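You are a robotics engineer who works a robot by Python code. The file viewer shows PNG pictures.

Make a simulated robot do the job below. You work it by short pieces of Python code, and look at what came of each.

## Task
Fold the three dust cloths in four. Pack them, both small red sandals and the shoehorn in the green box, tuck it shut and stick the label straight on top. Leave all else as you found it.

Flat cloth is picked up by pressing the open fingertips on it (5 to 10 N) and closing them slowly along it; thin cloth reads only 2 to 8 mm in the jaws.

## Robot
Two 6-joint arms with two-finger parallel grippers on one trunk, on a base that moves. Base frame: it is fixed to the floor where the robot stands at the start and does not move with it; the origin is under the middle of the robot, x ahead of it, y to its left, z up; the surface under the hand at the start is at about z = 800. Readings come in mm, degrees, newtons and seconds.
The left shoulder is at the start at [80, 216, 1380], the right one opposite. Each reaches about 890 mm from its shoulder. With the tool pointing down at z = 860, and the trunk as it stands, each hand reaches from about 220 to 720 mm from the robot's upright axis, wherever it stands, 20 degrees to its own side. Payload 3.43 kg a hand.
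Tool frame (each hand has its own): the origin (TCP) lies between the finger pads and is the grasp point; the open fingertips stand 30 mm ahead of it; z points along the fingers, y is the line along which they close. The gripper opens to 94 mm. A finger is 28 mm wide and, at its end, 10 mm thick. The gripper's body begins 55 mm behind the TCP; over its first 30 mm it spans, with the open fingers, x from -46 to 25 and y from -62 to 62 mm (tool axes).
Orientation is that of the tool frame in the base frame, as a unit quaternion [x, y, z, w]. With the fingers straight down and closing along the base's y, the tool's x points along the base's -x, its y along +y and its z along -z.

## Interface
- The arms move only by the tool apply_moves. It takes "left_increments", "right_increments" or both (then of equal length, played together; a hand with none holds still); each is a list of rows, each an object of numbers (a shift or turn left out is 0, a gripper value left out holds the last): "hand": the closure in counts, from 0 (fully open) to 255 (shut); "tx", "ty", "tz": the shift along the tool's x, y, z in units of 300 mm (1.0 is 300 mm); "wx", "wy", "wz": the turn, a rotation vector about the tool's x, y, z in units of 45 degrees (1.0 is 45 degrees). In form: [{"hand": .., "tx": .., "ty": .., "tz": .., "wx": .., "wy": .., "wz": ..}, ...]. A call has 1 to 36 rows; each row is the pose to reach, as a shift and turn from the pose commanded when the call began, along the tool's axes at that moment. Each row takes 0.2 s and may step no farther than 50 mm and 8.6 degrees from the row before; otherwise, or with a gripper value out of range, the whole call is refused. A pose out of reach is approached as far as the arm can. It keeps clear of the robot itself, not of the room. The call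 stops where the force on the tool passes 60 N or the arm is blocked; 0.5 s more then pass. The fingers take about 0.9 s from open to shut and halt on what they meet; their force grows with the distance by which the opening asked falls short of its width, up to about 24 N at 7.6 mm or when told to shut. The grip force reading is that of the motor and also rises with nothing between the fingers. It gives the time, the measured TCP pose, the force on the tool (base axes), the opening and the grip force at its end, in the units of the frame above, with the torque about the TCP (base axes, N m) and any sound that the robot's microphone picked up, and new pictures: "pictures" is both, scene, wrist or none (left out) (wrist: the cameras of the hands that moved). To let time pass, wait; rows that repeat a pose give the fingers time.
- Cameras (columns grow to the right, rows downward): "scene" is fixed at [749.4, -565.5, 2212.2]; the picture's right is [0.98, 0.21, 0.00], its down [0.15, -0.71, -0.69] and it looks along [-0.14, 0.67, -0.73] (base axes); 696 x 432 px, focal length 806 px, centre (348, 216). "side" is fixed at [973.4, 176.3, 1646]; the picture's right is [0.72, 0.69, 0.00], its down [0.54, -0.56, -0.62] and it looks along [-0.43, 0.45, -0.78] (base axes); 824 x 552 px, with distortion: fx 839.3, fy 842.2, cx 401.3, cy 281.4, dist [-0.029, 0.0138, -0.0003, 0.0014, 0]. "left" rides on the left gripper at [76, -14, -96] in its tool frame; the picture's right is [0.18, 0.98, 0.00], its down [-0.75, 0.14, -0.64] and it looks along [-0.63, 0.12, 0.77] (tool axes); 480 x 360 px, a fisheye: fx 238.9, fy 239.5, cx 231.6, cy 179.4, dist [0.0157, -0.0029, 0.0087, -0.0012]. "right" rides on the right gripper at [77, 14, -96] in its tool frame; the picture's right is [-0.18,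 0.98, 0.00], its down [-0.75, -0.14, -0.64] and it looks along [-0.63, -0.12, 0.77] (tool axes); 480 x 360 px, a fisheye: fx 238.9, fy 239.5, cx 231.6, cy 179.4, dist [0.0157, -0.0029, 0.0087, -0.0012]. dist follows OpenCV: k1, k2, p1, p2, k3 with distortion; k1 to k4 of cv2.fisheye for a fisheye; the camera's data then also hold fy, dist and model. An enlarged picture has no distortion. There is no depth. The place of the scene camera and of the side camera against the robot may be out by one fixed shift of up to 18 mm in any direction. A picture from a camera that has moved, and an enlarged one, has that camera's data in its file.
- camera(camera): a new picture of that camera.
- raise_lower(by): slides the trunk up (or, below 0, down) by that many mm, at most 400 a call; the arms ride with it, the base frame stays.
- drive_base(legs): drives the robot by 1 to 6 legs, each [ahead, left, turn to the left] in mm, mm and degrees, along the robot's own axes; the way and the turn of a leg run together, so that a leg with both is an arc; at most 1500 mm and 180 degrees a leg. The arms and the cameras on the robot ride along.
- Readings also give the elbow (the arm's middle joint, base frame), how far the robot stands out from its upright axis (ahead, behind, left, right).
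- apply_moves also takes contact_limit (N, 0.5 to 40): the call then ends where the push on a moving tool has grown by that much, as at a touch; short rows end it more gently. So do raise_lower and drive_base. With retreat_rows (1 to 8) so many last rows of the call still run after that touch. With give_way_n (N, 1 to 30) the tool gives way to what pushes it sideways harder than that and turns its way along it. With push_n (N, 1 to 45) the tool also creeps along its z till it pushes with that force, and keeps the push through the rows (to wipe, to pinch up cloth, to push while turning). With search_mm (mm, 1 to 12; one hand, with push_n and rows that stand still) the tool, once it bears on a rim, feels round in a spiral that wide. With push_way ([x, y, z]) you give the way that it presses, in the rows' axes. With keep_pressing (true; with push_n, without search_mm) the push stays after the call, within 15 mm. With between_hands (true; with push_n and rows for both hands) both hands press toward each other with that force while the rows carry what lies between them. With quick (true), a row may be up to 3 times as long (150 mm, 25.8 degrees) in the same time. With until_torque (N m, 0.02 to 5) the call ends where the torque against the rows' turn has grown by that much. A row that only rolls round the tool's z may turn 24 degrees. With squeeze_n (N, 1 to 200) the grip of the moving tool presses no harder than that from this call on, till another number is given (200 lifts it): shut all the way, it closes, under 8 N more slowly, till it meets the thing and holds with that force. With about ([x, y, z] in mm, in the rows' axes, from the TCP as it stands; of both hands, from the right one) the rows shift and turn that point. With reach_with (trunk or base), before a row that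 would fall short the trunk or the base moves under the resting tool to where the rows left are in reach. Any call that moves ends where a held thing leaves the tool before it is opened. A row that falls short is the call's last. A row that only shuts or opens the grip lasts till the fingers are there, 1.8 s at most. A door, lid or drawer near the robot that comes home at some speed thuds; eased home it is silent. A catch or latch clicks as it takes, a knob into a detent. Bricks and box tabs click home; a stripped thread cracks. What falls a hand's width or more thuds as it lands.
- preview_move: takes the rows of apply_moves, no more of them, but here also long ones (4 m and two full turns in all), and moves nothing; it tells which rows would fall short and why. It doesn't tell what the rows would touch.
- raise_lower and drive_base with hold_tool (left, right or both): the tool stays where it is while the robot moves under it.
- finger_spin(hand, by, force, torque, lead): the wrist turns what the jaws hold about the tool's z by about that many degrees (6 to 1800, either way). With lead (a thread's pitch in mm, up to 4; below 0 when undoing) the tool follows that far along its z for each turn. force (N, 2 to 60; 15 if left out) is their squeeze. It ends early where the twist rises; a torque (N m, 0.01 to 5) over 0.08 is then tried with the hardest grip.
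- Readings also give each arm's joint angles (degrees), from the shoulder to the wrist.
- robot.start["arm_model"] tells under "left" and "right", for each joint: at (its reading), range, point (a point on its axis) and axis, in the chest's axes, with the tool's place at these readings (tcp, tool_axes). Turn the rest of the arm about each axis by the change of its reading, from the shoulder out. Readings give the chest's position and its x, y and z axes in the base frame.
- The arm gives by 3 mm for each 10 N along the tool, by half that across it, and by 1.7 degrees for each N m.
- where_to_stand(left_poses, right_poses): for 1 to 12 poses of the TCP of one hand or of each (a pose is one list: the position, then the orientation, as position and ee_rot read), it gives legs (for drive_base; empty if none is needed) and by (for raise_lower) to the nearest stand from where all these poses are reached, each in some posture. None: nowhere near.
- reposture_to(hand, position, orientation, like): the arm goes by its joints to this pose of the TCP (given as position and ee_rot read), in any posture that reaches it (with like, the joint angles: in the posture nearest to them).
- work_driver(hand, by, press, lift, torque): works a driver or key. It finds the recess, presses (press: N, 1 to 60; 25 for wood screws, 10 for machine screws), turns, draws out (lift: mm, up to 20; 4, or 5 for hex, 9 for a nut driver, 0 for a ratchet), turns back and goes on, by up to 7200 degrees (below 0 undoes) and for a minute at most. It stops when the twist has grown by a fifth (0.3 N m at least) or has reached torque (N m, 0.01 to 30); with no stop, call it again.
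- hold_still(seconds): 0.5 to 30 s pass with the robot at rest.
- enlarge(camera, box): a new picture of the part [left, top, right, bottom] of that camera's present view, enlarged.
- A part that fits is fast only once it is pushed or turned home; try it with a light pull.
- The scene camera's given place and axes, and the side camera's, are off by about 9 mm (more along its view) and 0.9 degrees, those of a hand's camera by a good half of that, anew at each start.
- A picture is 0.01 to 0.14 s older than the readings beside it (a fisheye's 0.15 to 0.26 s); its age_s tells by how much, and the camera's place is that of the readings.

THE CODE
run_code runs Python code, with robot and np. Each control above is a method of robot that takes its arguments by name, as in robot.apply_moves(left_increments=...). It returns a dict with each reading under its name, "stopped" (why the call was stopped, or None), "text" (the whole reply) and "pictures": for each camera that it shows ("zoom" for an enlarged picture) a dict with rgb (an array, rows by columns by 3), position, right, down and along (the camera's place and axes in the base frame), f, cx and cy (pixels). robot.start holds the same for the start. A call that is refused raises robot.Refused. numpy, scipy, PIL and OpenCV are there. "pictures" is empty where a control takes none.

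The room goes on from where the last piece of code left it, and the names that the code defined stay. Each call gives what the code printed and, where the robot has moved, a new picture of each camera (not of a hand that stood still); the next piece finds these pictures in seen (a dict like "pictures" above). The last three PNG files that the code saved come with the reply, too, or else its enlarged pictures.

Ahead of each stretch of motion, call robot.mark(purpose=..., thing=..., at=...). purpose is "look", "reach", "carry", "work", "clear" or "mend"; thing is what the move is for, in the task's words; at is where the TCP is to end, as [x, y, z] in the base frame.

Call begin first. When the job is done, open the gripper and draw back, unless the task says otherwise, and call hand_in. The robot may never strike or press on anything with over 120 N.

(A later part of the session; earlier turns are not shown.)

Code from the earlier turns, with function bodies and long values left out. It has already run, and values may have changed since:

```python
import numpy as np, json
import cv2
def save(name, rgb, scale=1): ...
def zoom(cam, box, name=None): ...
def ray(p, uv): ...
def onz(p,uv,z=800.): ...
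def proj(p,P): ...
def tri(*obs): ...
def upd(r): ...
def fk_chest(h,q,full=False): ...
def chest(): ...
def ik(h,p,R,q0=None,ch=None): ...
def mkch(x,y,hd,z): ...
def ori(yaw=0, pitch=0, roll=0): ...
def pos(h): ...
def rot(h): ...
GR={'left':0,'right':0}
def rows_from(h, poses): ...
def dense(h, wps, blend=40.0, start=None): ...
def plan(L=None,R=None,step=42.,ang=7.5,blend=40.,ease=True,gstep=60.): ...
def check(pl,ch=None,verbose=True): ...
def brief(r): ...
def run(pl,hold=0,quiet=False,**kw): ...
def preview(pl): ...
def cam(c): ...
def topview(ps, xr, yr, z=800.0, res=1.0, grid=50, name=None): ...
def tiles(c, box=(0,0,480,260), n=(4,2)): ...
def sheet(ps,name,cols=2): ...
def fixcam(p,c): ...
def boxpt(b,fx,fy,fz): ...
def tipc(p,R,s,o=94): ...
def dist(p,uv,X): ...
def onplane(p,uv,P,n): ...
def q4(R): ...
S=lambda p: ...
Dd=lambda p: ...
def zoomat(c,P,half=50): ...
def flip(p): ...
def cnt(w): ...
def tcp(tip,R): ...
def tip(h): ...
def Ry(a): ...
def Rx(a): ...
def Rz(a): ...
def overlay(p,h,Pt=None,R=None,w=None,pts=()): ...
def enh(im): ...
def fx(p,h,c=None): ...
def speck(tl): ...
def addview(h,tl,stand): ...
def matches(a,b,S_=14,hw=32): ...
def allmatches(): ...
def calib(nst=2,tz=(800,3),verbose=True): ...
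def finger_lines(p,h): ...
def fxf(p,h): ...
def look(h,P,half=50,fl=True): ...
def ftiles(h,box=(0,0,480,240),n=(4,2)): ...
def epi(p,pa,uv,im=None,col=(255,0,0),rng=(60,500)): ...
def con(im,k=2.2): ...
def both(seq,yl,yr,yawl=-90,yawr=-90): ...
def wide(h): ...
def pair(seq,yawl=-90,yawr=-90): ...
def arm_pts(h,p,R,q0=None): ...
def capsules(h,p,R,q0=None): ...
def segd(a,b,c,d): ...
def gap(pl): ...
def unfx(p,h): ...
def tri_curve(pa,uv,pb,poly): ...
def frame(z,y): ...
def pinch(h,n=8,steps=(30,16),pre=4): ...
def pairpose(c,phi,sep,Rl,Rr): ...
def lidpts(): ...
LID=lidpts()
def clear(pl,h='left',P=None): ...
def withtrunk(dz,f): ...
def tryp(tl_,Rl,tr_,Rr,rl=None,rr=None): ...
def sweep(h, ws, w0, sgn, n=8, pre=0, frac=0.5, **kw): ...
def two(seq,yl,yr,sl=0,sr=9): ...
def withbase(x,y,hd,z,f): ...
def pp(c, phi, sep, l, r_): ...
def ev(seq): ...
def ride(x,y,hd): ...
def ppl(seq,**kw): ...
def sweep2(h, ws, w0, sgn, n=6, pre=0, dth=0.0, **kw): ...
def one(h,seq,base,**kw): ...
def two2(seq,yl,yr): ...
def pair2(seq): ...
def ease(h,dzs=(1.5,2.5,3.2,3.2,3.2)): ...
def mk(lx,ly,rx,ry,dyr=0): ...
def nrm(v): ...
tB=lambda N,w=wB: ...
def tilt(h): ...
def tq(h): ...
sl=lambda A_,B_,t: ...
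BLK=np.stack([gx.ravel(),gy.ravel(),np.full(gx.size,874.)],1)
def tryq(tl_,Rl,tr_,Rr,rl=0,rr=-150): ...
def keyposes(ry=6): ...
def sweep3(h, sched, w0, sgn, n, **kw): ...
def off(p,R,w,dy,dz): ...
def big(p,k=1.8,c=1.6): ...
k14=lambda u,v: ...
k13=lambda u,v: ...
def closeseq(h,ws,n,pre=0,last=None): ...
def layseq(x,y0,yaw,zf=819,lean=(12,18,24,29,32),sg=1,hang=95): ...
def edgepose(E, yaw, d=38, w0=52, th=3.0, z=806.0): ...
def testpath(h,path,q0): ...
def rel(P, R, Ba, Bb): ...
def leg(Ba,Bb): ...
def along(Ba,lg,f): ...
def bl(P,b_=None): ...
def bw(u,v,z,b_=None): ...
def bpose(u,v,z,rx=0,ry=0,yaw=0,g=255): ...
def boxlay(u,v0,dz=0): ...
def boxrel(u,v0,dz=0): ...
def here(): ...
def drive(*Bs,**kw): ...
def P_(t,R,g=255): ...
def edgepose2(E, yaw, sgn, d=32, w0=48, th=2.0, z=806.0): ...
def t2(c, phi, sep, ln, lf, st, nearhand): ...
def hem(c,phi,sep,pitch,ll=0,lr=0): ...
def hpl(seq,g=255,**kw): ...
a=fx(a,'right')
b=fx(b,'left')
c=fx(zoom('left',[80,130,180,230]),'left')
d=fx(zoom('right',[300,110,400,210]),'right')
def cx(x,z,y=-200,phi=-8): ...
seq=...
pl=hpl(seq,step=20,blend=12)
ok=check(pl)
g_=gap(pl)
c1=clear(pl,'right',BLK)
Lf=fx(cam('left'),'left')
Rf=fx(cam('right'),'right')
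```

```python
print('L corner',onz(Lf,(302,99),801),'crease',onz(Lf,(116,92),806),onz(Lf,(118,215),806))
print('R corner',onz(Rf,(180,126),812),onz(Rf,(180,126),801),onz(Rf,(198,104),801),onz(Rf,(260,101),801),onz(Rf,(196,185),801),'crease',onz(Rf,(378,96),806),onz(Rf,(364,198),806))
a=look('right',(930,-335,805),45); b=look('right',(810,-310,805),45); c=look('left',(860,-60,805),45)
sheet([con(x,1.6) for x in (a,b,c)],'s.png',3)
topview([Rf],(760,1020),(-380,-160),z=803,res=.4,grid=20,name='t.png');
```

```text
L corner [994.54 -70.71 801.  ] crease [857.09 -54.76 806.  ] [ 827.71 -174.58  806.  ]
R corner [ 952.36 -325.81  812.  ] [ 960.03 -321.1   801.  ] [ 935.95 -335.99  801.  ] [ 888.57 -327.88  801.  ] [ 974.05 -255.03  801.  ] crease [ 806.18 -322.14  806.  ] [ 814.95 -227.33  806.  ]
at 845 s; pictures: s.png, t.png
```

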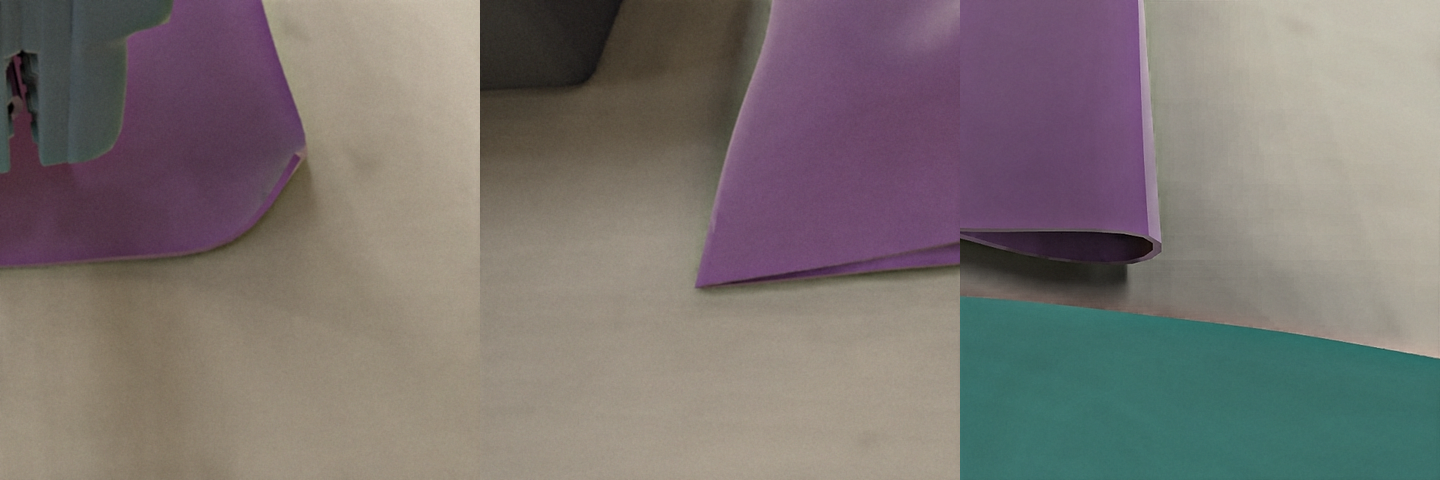

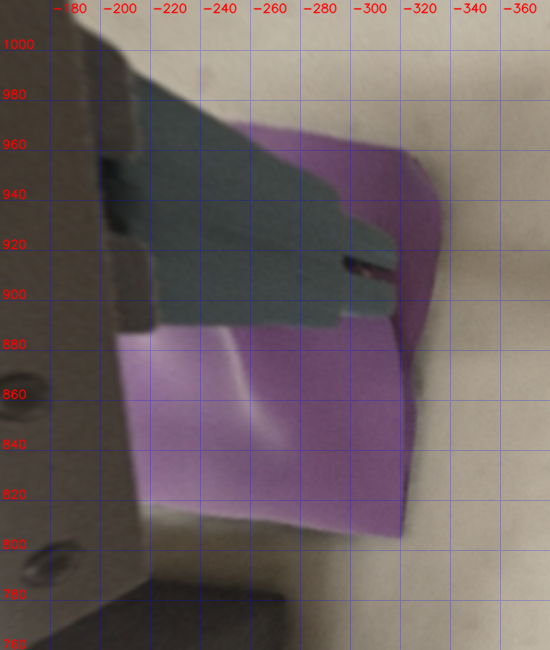

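```python
def hp2(seq,**kw):
    L=[];R=[]
    for (xl,zl),(xr,zr),p in seq:
        Z=Rz(-8); Rl=Z@Ry(p)@ori(-90); Rr=Z@Ry(p)@ori(90)
        L.append(P_((xl,-84-(xl-962)*.14,zl),Rl)); R.append(P_((xr,-318.5-(xr-931)*.14,zr),Rr))
    return plan(L=L,R=R,**kw)
pl=hp2([((910,872),(870,885),20),((893,910),(858,918),26),((931,884),(900,890),21),((953,849),(924,853),15),((959,826),(931,826),12)],step=18,blend=10)
ok=check(pl); g_=gap(pl); assert ok and g_>25
r=run(pl)
Lf=fx(cam('left'),'left'); Rf=fx(cam('right'),'right')
t1=topview([Lf],(780,1020),(-200,0),z=803,res=.5,grid=20,name='t1.png'); t2_=topview([Rf],(780,1020),(-380,-160),z=803,res=.5,grid=20,name='t2.png'); print(tip('left'),tip('right'))
```

```text
left 14 rows; worst ik err 0.0 
   qmin [-32.75  31.91   0.    46.26 -10.09 -98.23 -69.85] qmax [-28.42  49.21   0.    89.22  -4.12 -84.21 -68.93] 
   qend [-28.42  49.21   0.    46.26  -4.12 -84.21 -69.85]
right 14 rows; worst ik err 0.0 
   qmin [  10.76   17.55    0.     80.89    0.51 -107.87  -93.1 ] qmax [ 11.59  30.17   0.   115.05   1.41 -99.08 -92.34] 
   qend [ 10.76  30.17   0.    80.89   0.51 -99.08 -92.34]
least gap between arms 129 (parts 5,5) at row 12
t=848.6 stopped=None
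  left [952.8, -82.3, 855.2] F [1.4, 0.5, 2.1] open 2.1 grip 24.2
  right [924.4, -317.0, 854.0] F [0.6, -0.3, 1.0] open 2.4 grip 20.0
[958.87 -83.19 825.83] [ 930.72 -317.89  824.69]
at 849 s; pictures: scene, right, left, side, t1.png, t2.png
```

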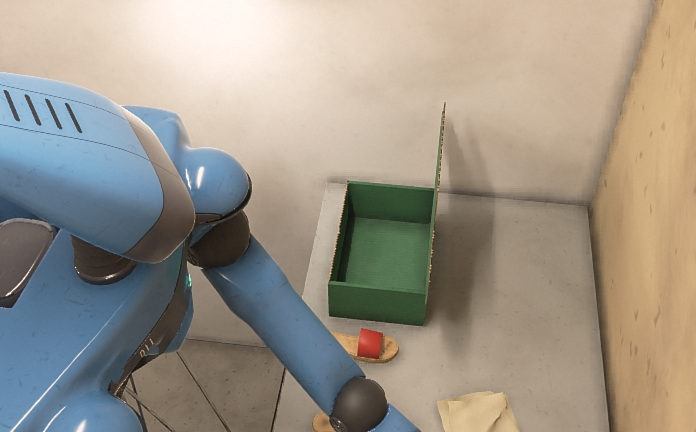

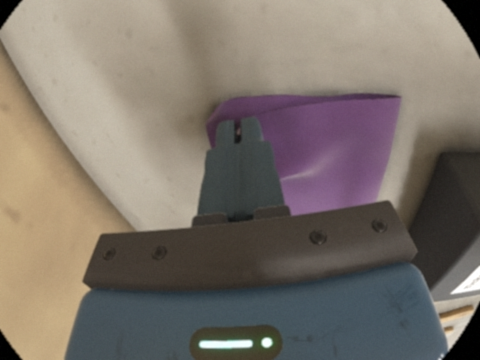

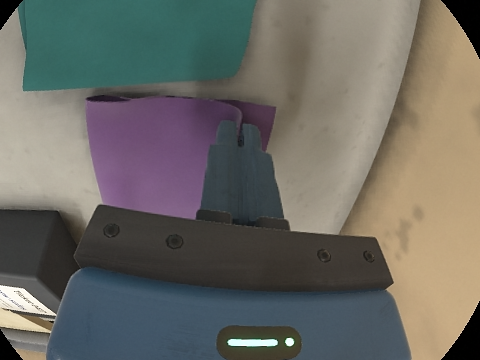

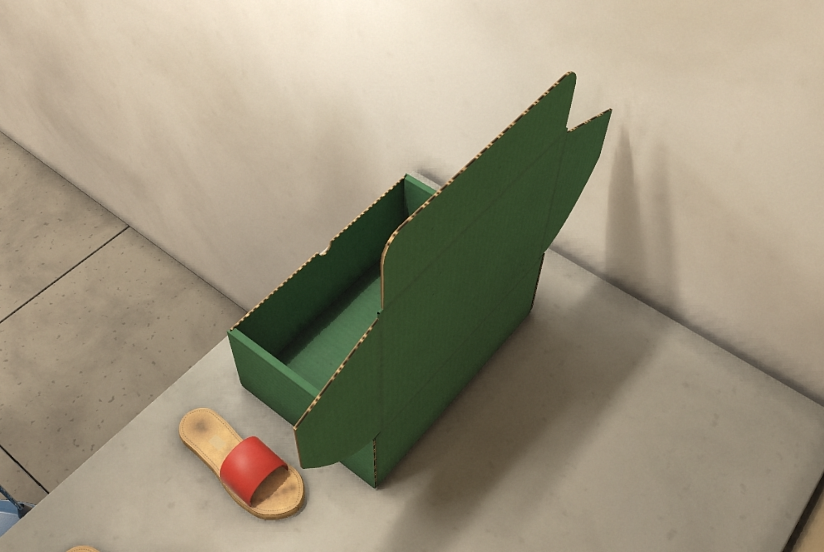

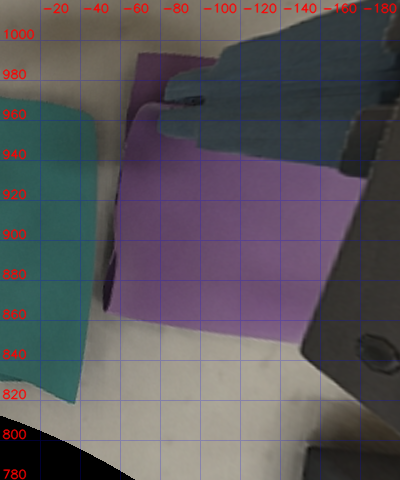

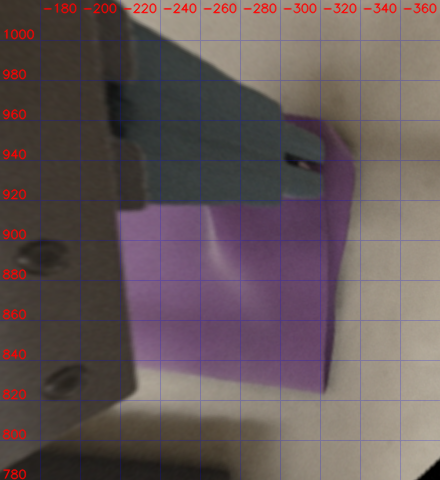

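```python
def hp3(rowsq):
    out={'left':[],'right':[]}
    for (xl,zl,pl_),(xr,zr,pr),w in rowsq:
        Z=Rz(-8); g=255 if w is None else cnt(w)
        out['left'].append(P_((xl,-84-(xl-962)*.14,zl),Z@Ry(pl_)@ori(-90),g)); out['right'].append(P_((xr,-319-(xr-931)*.14,zr),Z@Ry(pr)@ori(90),g))
    return out
pl=hp3([((959,820,12),(933,818,9),None),((959,816,12),(934,813,6),None),((963,816,13),(938,813,5),14),((970,817,15),(945,814,5),28),((977,820,17),(952,817,5),40),((981,828,19),(957,826,6),40),((984,846,21),(961,845,8),40),((980,872,22),(960,872,10),44),((968,892,22),(955,892,12),48)])
ok=check(pl); g_=gap(pl); assert ok and g_>25
robot.mark(purpose='clear',thing='purple dust cloth',at=[float(v) for v in pl['left'][-1][0]])
r=run(pl)
Lf=fx(cam('left'),'left'); Rf=fx(cam('right'),'right')
t1=topview([Lf],(780,1020),(-260,0),z=803,res=.5,grid=20,name='t1.png'); t2_=topview([Rf],(780,1020),(-380,-120),z=803,res=.5,grid=20,name='t2.png')
```

```text
left 9 rows; worst ik err 0.0 
   qmin [-29.43  44.11   0.    44.11  -7.76 -89.26 -70.17] qmax [-28.42  49.32   0.    65.8   -4.13 -77.88 -69.32] 
   qend [-29.43  44.11   0.    65.8   -7.76 -89.26 -70.17]
right 9 rows; worst ik err 0.0 
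   qmin [  10.59   32.31    0.     64.88    0.19 -105.91  -92.37] qmax [ 10.75  39.24   0.    80.39   0.51 -98.72 -92.23] 
   qend [  10.7    37.51    0.     80.39    0.51 -105.91  -92.23]
least gap between arms 129 (parts 5,5) at row 0
t=851.4 stopped=None
  left [957.1, -83.3, 920.0] F [2.1, 0.8, -0.5] open 48.3 grip 0.1
  right [949.2, -321.9, 922.1] F [0.3, -1.3, 0.1] open 48.0 grip 0.1
at 851 s; pictures: scene, right, left, side, t1.png, t2.png
```

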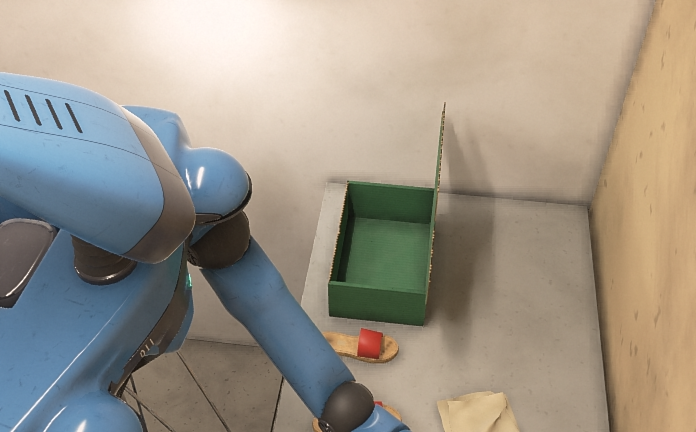

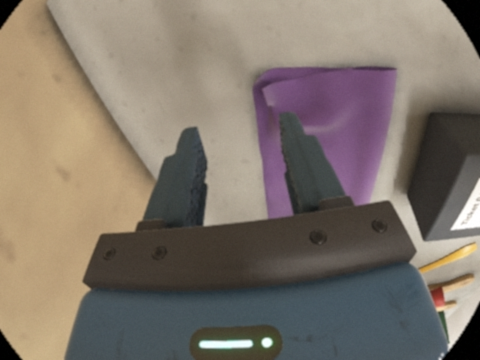

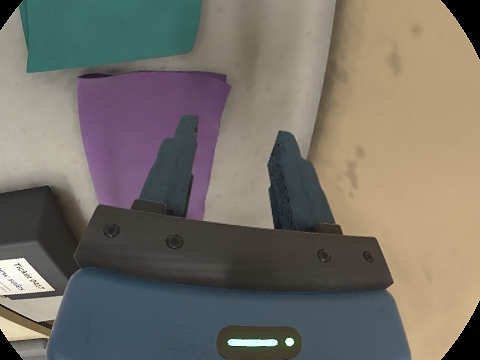

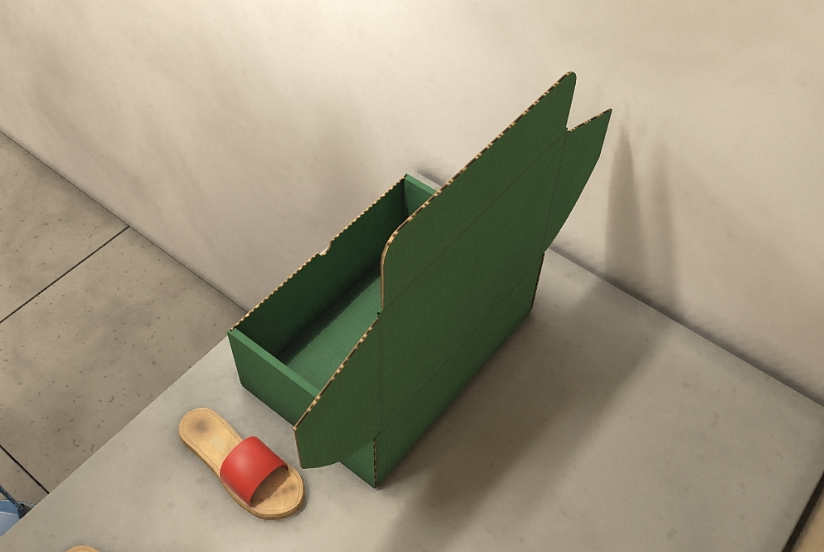

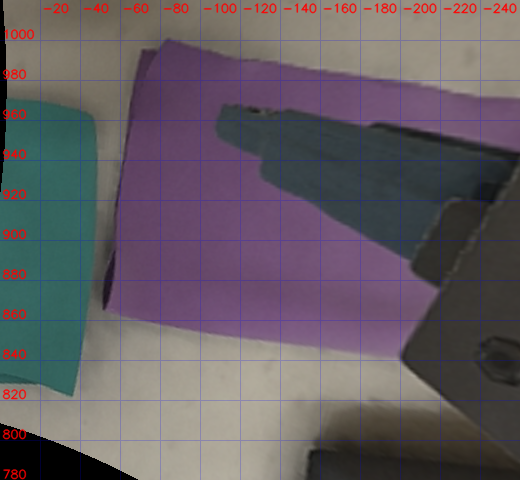

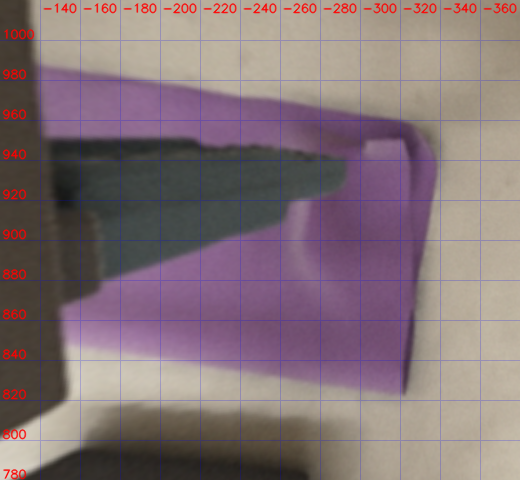

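```python
Rl=Rz(-7)@Ry(4)@ori(0); Rr=Ry(6)@ori(140)
pl=plan(L=[P_((900,-130,890),sl(rot('left'),Rl,.55),cnt(70)),P_((861,-189.5,868),Rl,cnt(90))],R=[P_((955,-345,905),sl(rot('right'),Rr,.5),cnt(70)),P_((950,-365,915),Rr,cnt(90))],step=28)
ok=check(pl); g_=gap(pl); clear(pl,'left',BLK)
def f():
    tryq((861,-189.5,803),Rl,(950,-365,880),Rr,rr=-150)
    for ph in (-20,-27):
        d=Rz(ph)@np.array([97.,0,0]); tl=np.array([872,-186,818.])
        tryq(tl,Rz(ph)@Rx(-22)@Ry(14)@ori(0),tl+d-[0,0,14],ori(180+ph),rr=-150)
withbase(286.5,-1,0.4,1236,f)
print(np.round([bl(p) for p in LID[::30]]))
```

```text
left 14 rows; worst ik err 0.0 
   qmin [ -40.29   44.14    0.     49.88  -10.18 -100.32  -66.16] qmax [-30.03  51.64   0.    65.84  -2.19 -90.    32.63] 
   qend [-40.29  51.64   0.    49.88  -2.19 -98.17  32.63]
right 14 rows; worst ik err 0.0 
   qmin [  11.01   38.08    0.     73.38    0.9  -111.53 -154.22] qmax [  15.19   43.94    0.     79.7     2.2  -106.37  -94.2 ] 
   qend [  15.19   43.94    0.     73.38    1.64 -111.53 -154.22]
least gap between arms 51 (parts 1,1) at row 13
left arm to obstacle: 51 (part 7, row 13)
   ['l e0 q4 45 q7 33', 'r e0 q4 73 q7 -154'] gap 53 lid 270 blkR 73 blkL 35
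   ['l e0 q4 68 q7 17', 'r e0 q4 60 q7 -160'] gap 5 lid 239 blkR 71 blkL 34
   ['l e0 q4 65 q7 9', 'r e0 q4 61 q7 -154'] gap 12 lid 235 blkR 67 blkL 40
[[ 203.   12.  913.]
 [ 203.  -85.  980.]
 [ 203.   10. 1105.]
 [ 203.  163. 1190.]
 [ 203.  296. 1105.]
 [ 203.  344.  951.]
 [ 203.   20. 1003.]
 [ 203.  270. 1003.]
 [ 203.    0. 1178.]
 [ 203.   50. 1128.]
 [ 203.  100. 1078.]
 [ 203.  150. 1028.]
 [ 203.  200.  978.]
 [ 203.  250.  928.]
 [ 203.  300.  878.]]
at 851 s; pictures: none, as the robot has not moved
```

```python
assert ok and g_>25
robot.mark(purpose='reach',thing='purple dust cloth, middle, for the second fold',at=[860.,-189.,833.])
r=run(pl,quiet=True); print(r['stopped'])
r=upd(robot.raise_lower(by=-35)); print(r['stopped'],r['chest position'],tip('left'))
Lf=fx(cam('left'),'left'); topview([Lf],(780,1020),(-380,0),z=804,res=.5,grid=20,name='t1.png');
```

```text
None
None [286.2, -0.9, 1236.7] [ 860.53 -189.82  833.47]
at 856 s; pictures: scene, right, left, side, t1.png
```

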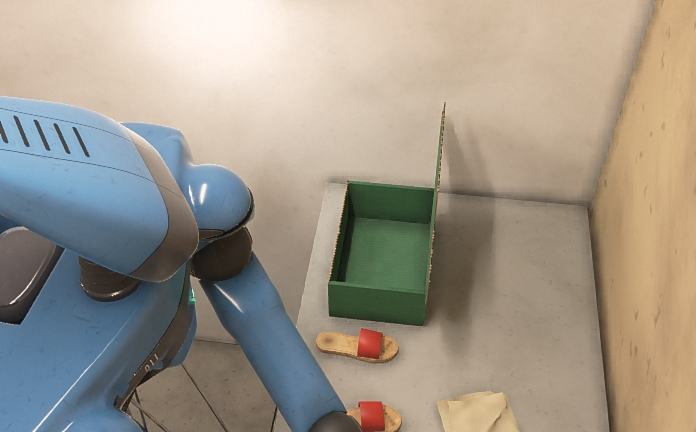

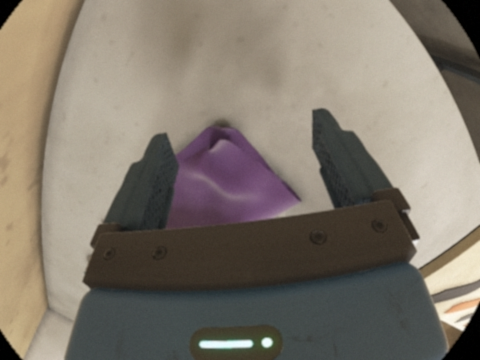

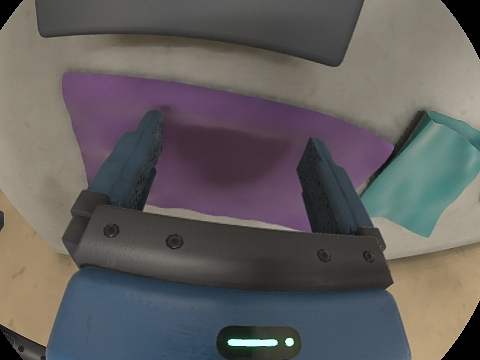

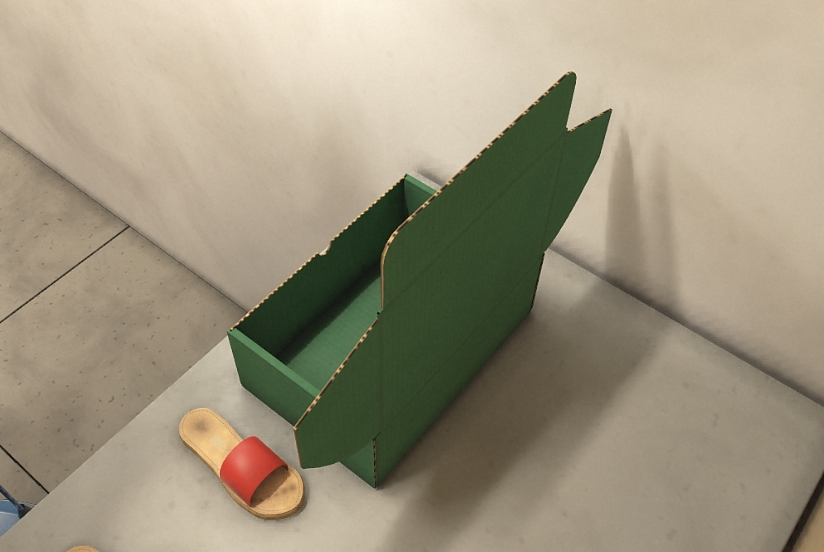

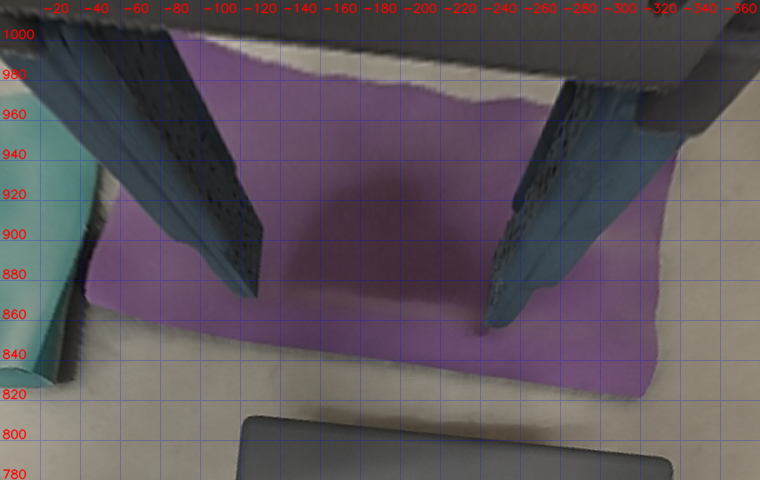

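```python
run(plan(L=[P_((860.5,-189,806.5),Rl,cnt(90))],step=20),quiet=True)
robot.mark(purpose='work',thing='purple dust cloth, second fold',at=[858.,-189.,833.])
closeseq('left',[84,77,70,62,54,46],12,pre=4)
closeseq('left',[37,28,20,12],9)
r=upd(robot.apply_moves(left_increments=[dict(tx=0.,hand=255)],push_n=5)); GR['left']=255; brief(r); print(tip('left'))
a=cam('left'); b=look('right',(940,-200,815),90); sheet([con(a,1.5),con(b,1.5)],'s.png')
```

```text
t=861.0 stopped=None
  left [860.3, -189.2, 832.9] F [0.3, 0.6, 11.6] open 44.7 grip 0.5
  right [946.0, -365.3, 910.5] F [0.4, 0.8, 0.8] open 88.5 grip 0.0
t=863.1 stopped=None
  left [859.9, -190.0, 833.0] F [2.4, 0.6, 8.7] open 12.0 grip 3.1
  right [946.4, -365.5, 910.0] F [1.8, -1.5, 0.3] open 88.5 grip 0.0
t=868.4 stopped=None
  left [859.1, -188.7, 833.0] F [1.5, 0.5, 5.3] open 6.3 grip 10.2
  right [946.5, -365.3, 910.0] F [2.8, -0.4, -0.1] open 88.5 grip 0.2
[ 861.24 -189.08  803.08]
at 868 s; pictures: scene, left, side, s.png
```

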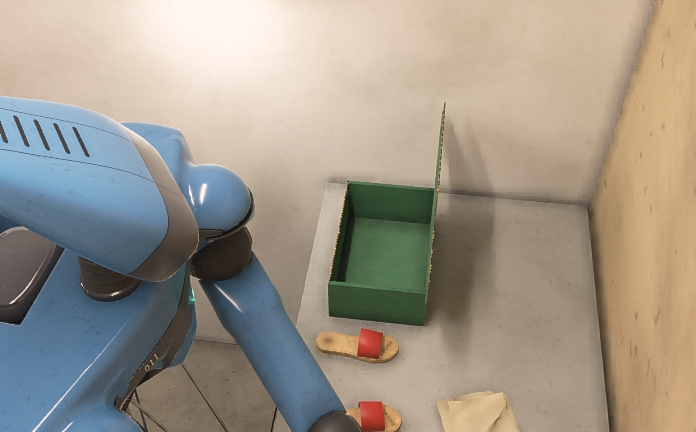

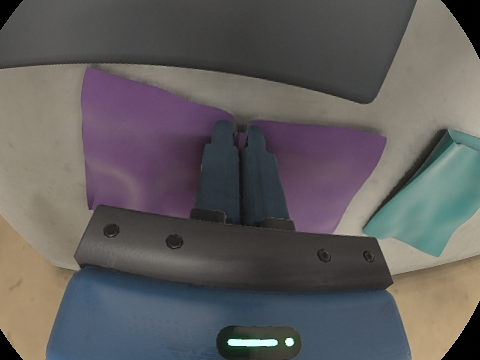

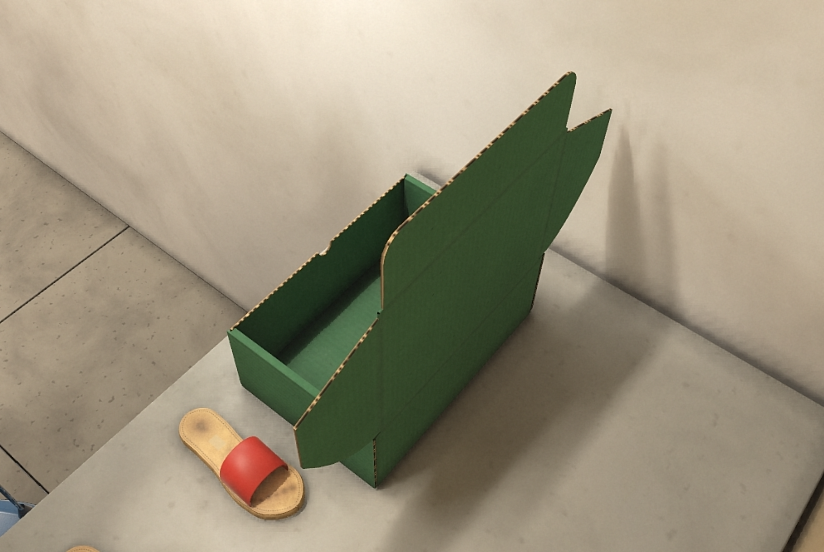

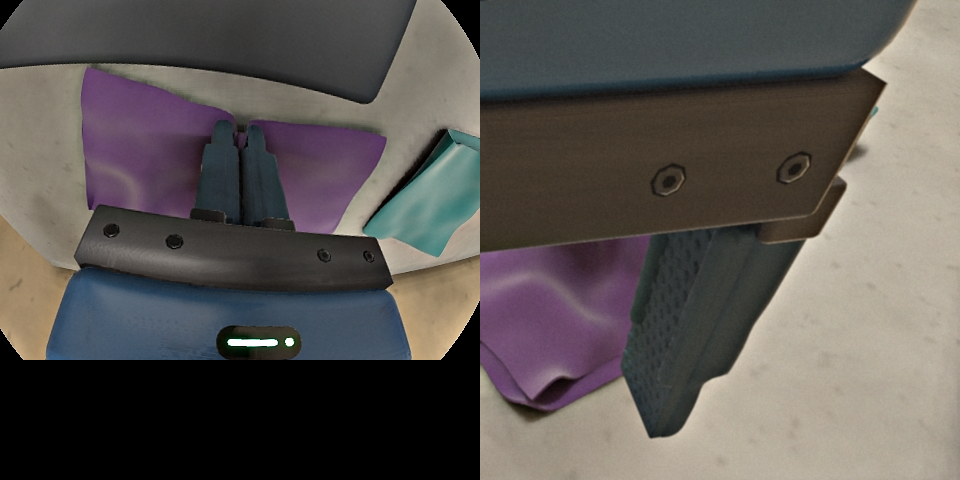

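```python
ph=-25
Rl=Rz(ph)@Rx(-22)@Ry(15)@ori(0); tl=np.array([873,-184,818.]); tr=tl+Rz(ph)@np.array([104.,0,0]); tr[2]=868; Rr=ori(180+ph)
pl=plan(L=[P_((868,-186,815),sl(rot('left'),Rl,.7)),P_(tl,Rl)],R=[P_((965,-310,882),sl(rot('right'),Rr,.5),cnt(90)),P_(tr,Rr,cnt(90))],step=22,ang=5)
ok=check(pl); g_=gap(pl); clear(pl,'left',BLK); print(tr)
```

```text
left 9 rows; worst ik err 0.0 
   qmin [-39.59  38.75   0.    48.82  -0.6  -93.07  11.48] qmax [-31.5   49.42   0.    67.05  19.39 -87.64  30.7 ] 
   qend [-31.5   38.75   0.    67.05  19.39 -87.64  11.48]
right 9 rows; worst ik err 0.0 
   qmin [   1.39   44.06    0.     64.58    0.   -112.28 -156.31] qmax [  14.54   47.34    0.     73.05    1.53 -111.48 -154.6 ] 
   qend [   1.39   47.34    0.     64.58    0.   -111.96 -156.11]
least gap between arms 38 (parts 3,5) at row 8
left arm to obstacle: 34 (part 6, row 4)
[ 967.26 -227.95  868.  ]
at 868 s; pictures: none, as the robot has not moved
```

```python
assert ok and g_>20
r=run(pl)
b=look('right',(975,-230,815),75); a=cam('left'); sheet([con(b,1.6),con(a,1.5)],'s.png')
Rf=fx(cam('right'),'right'); topview([Rf],(820,1060),(-380,-60),z=804,res=.5,grid=20,name='t1.png');
```

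```text
t=870.7 stopped=None
  left [870.3, -171.1, 843.1] F [0.3, 0.0, -0.6] open 6.3 grip 10.6
  right [967.5, -227.7, 897.5] F [-0.5, 0.4, 1.3] open 88.5 grip 0.1
at 871 s; pictures: scene, right, left, side, s.png, t1.png
```

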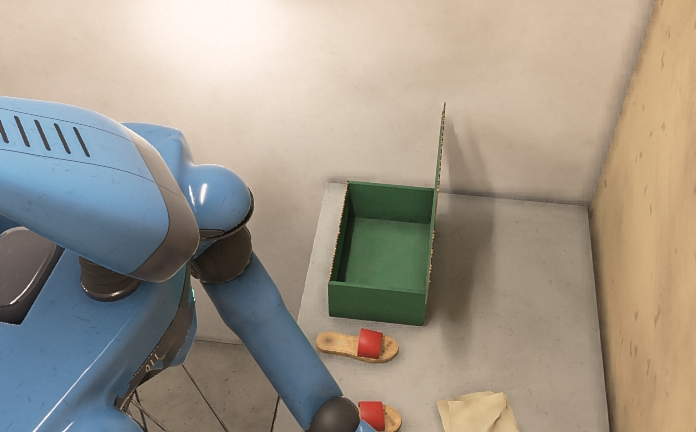

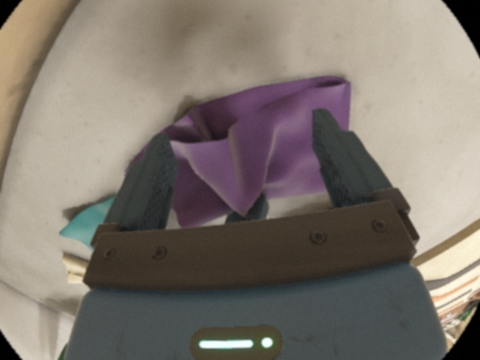

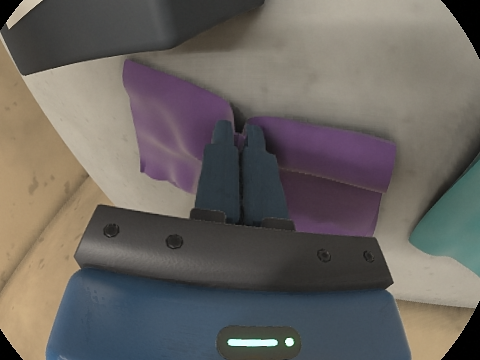

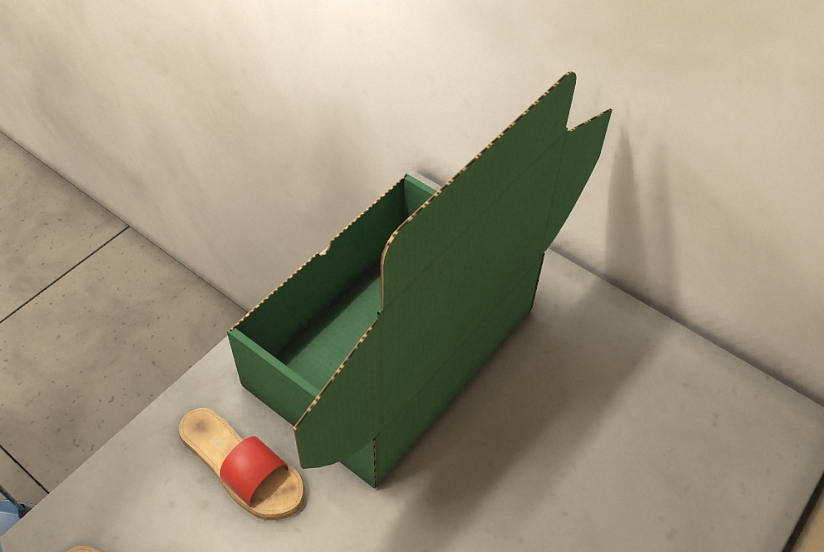

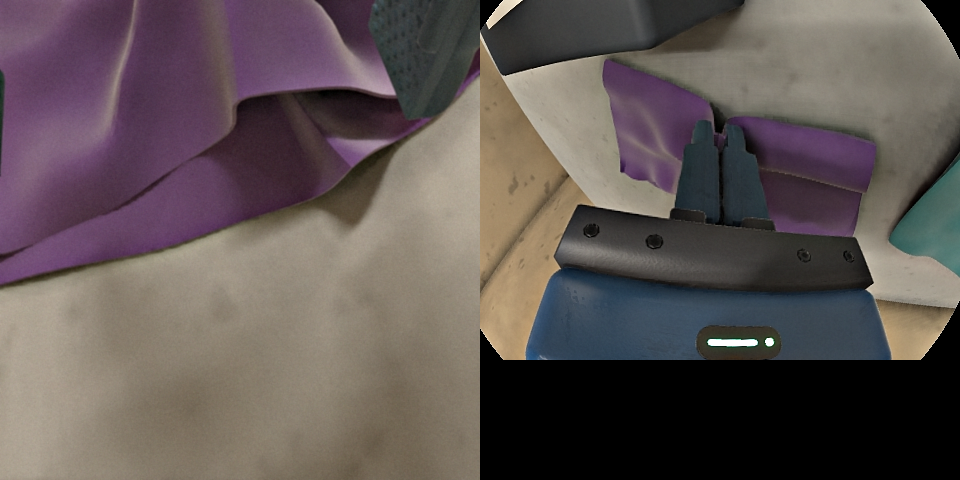

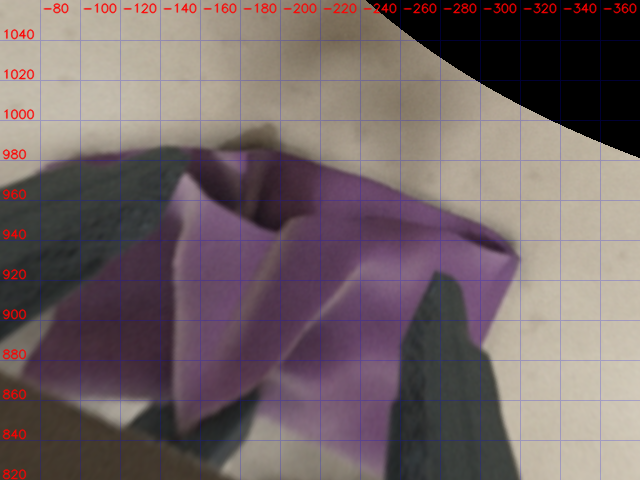

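```python
ap=tip('left')-rot('left')@np.array([0,0,36.])+rot('left')@np.array([14.,0,0]); print('apex',ap,'seen',proj(Rf,ap))
o,d=ray(Rf,(172,141))
for z in (810,820,830,840,850): X=o+d*(z-o[2])/d[2]; print(z,X,np.linalg.norm(X-ap))
for uv in [(126,168),(192,108),(215,100),(235,127),(258,110),(340,78),(351,82),(345,135),(178,226)]: print(uv,onz(Rf,uv,803))
c=fx(zoom('right',[110,70,270,230]),'right'); save('s.png',cv2.resize(np.clip(con(c,1.8)*1.3,0,255).astype(np.uint8),None,fx=1.6,fy=1.6))
```

```text
apex [ 856.99 -163.98  845.12] seen [248.83 234.19]
810 [ 973.61 -157.2   810.  ] 121.98723310929311
820 [ 976.69 -163.19  820.  ] 122.31086393745443
830 [ 979.76 -169.18  830.  ] 123.8129321473998
840 [ 982.84 -175.17  840.  ] 126.45145009485441
850 [ 985.91 -181.15  850.  ] 130.15732261225645
(126, 168) [978.96 -87.03 803.  ]
(192, 108) [ 985.53 -190.86  803.  ]
(215, 100) [ 979.42 -211.59  803.  ]
(235, 127) [ 948.08 -210.28  803.  ]
(258, 110) [ 950.43 -236.44  803.  ]
(340, 78) [ 938.2  -313.19  803.  ]
(351, 82) [ 929.75 -321.09  803.  ]
(345, 135) [ 881.88 -295.63  803.  ]
(178, 226) [875.12 -67.42 803.  ]
at 871 s; pictures: s.png
```

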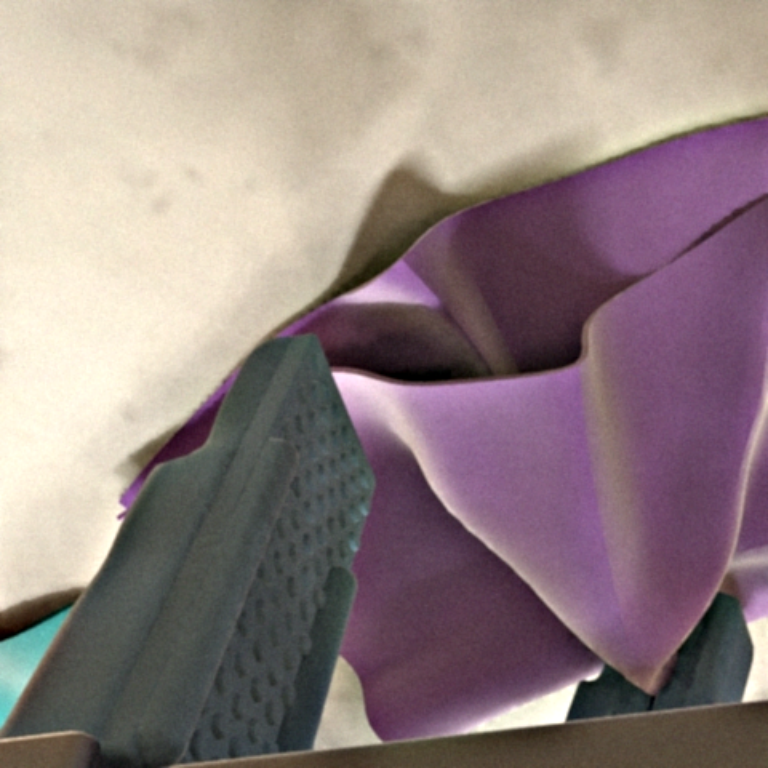

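```python
for yw,t_ in [(166,(965,-198,803)),(163,(965,-200,803)),(160,(965,-202,803))]:
    Rr=ori(yw); pl=plan(R=[P_(np.array(t_)+[0,0,42],Rr,cnt(92)),P_(t_,Rr,cnt(92))],step=20); check(pl); gap(pl)
```

```text
right 5 rows; worst ik err 0.0 
   qmin [  -1.49   44.31    0.     58.56   -0.12 -111.27 -164.28] qmax [   0.59   46.81    0.     64.52   -0.01 -102.88 -157.95] 
   qend [  -1.49   44.31    0.     58.56   -0.01 -102.88 -164.23]
least gap between arms 0 (parts 3,1) at row 4
right 5 rows; worst ik err 0.0 
   qmin [  -1.3    44.3     0.     58.59   -0.12 -111.25 -161.46] qmax [   0.62   46.8     0.     64.51   -0.01 -102.89 -157.27] 
   qend [  -1.3    44.3     0.     58.59   -0.01 -102.89 -161.42]
least gap between arms 1 (parts 3,1) at row 4
right 5 rows; worst ik err 0.0 
   qmin [  -1.11   44.29    0.     58.61   -0.11 -111.23 -158.64] qmax [   0.66   46.79    0.     64.5    -0.01 -102.9  -156.55] 
   qend [  -1.11   44.29    0.     58.61   -0.01 -102.9  -158.61]
least gap between arms 2 (parts 3,1) at row 4
at 871 s; pictures: none, as the robot has not moved
```

```python
Rl=Rz(-22)@Rx(-32)@Ry(15)@ori(0); tl=np.array([873,-181,819.]); Rr=ori(165)
pl=plan(L=[P_(tl,Rl),P_(tl,Rl)],R=[P_((965,-196,852),Rr,cnt(93)),P_((965,-196,806.5),Rr,cnt(93))],step=18,ang=4,blend=10)
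ok=check(pl); g_=gap(pl); c1=clear(pl,'left',BLK); assert ok and g_>12 and c1>15
robot.mark(purpose='reach',thing='purple dust cloth, far end of the ridge',at=[965.,-196.,833.])
r=run(pl)
b=look('right',(975,-197,815),110); sheet([np.clip(con(b,1.6)*1.2,0,255)],'s.png',1)
```

```text
left 7 rows; worst ik err 0.0 
   qmin [-30.98  36.26   0.    67.32  20.9  -87.11  11.64] qmax [-28.08  38.24   0.    68.48  29.02 -84.8   12.62] 
   qend [-28.08  36.26   0.    68.48  29.02 -84.8   12.62]
right 7 rows; worst ik err 0.0 
   qmin [  -1.68   44.41    0.     59.01   -0.13 -111.66 -163.05] qmax [   0.82   47.02    0.     64.71   -0.01 -103.42 -156.96] 
   qend [  -1.68   44.41    0.     59.01   -0.01 -103.42 -163.03]
least gap between arms 12 (parts 5,5) at row 5
left arm to obstacle: 38 (part 6, row 0)
t=872.5 stopped=None
  left [871.9, -163.4, 843.7] F [1.8, -0.5, 0.3] open 6.3 grip 10.0
  right [964.9, -196.3, 836.7] F [0.1, -2.1, 0.7] open 92.7 grip 0.0
at 873 s; pictures: scene, right, left, side, s.png
```

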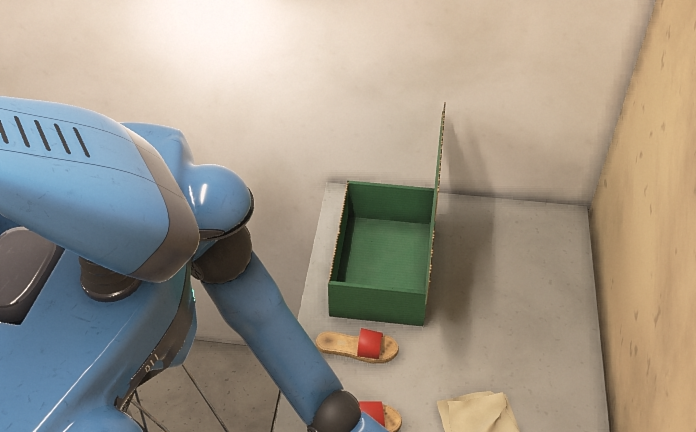

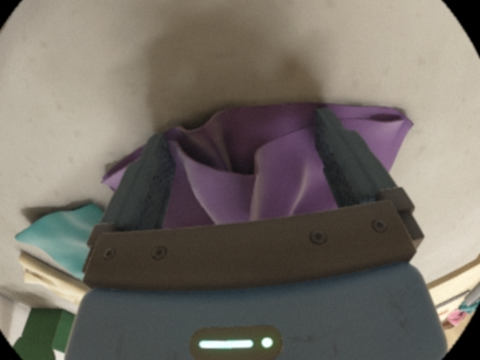

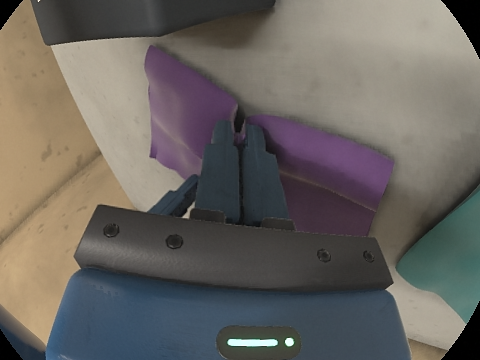

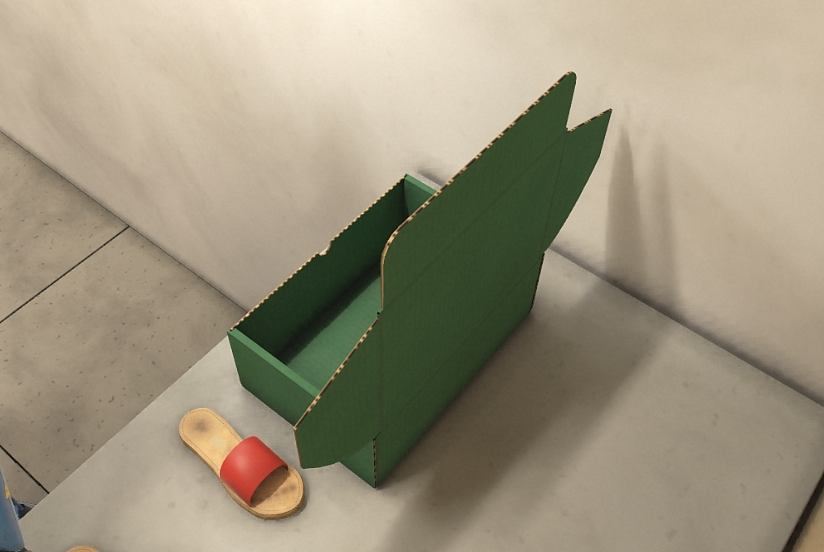

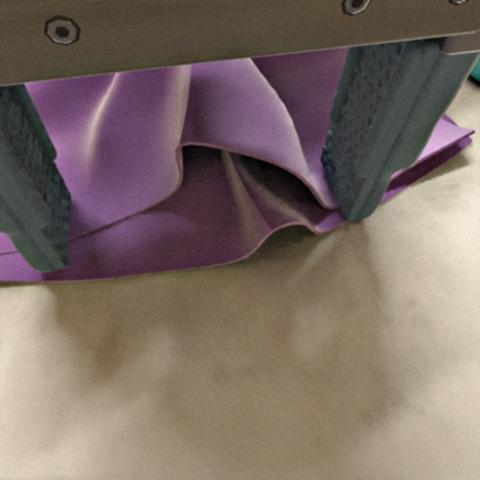

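```python
robot.mark(purpose='work',thing='purple dust cloth, second fold',at=[963.,-204.,833.])
run({'right':[P_((964,-200,806.5),Rr,cnt(93)),P_((963,-204,806),Rr,cnt(93))]},quiet=True)
closeseq('right',[86,78,70,62,54,46,37,28,20,12],11,pre=3)
r=upd(robot.apply_moves(right_increments=[dict(tx=0.,hand=255)],push_n=5)); GR['right']=255; brief(r); print(tip('right'))
b=look('right',tip('right')+[10,0,15],70); a=cam('right'); sheet([np.clip(con(b,1.6)*1.2,0,255),con(a,1.5)],'s.png')
```

```text
t=878.2 stopped=None
  left [871.2, -163.1, 844.3] F [1.1, 0.6, 1.5] open 6.3 grip 11.0
  right [963.5, -203.1, 833.3] F [1.4, -1.3, 12.2] open 10.2 grip 5.4
t=878.7 stopped=None
  left [871.6, -163.0, 843.9] F [1.2, 1.3, 1.0] open 6.3 grip 10.5
  right [963.7, -203.1, 833.3] F [1.2, 0.7, 8.4] open 8.4 grip 19.7
[ 963.71 -203.04  803.3 ]
at 879 s; pictures: scene, right, side, s.png
```

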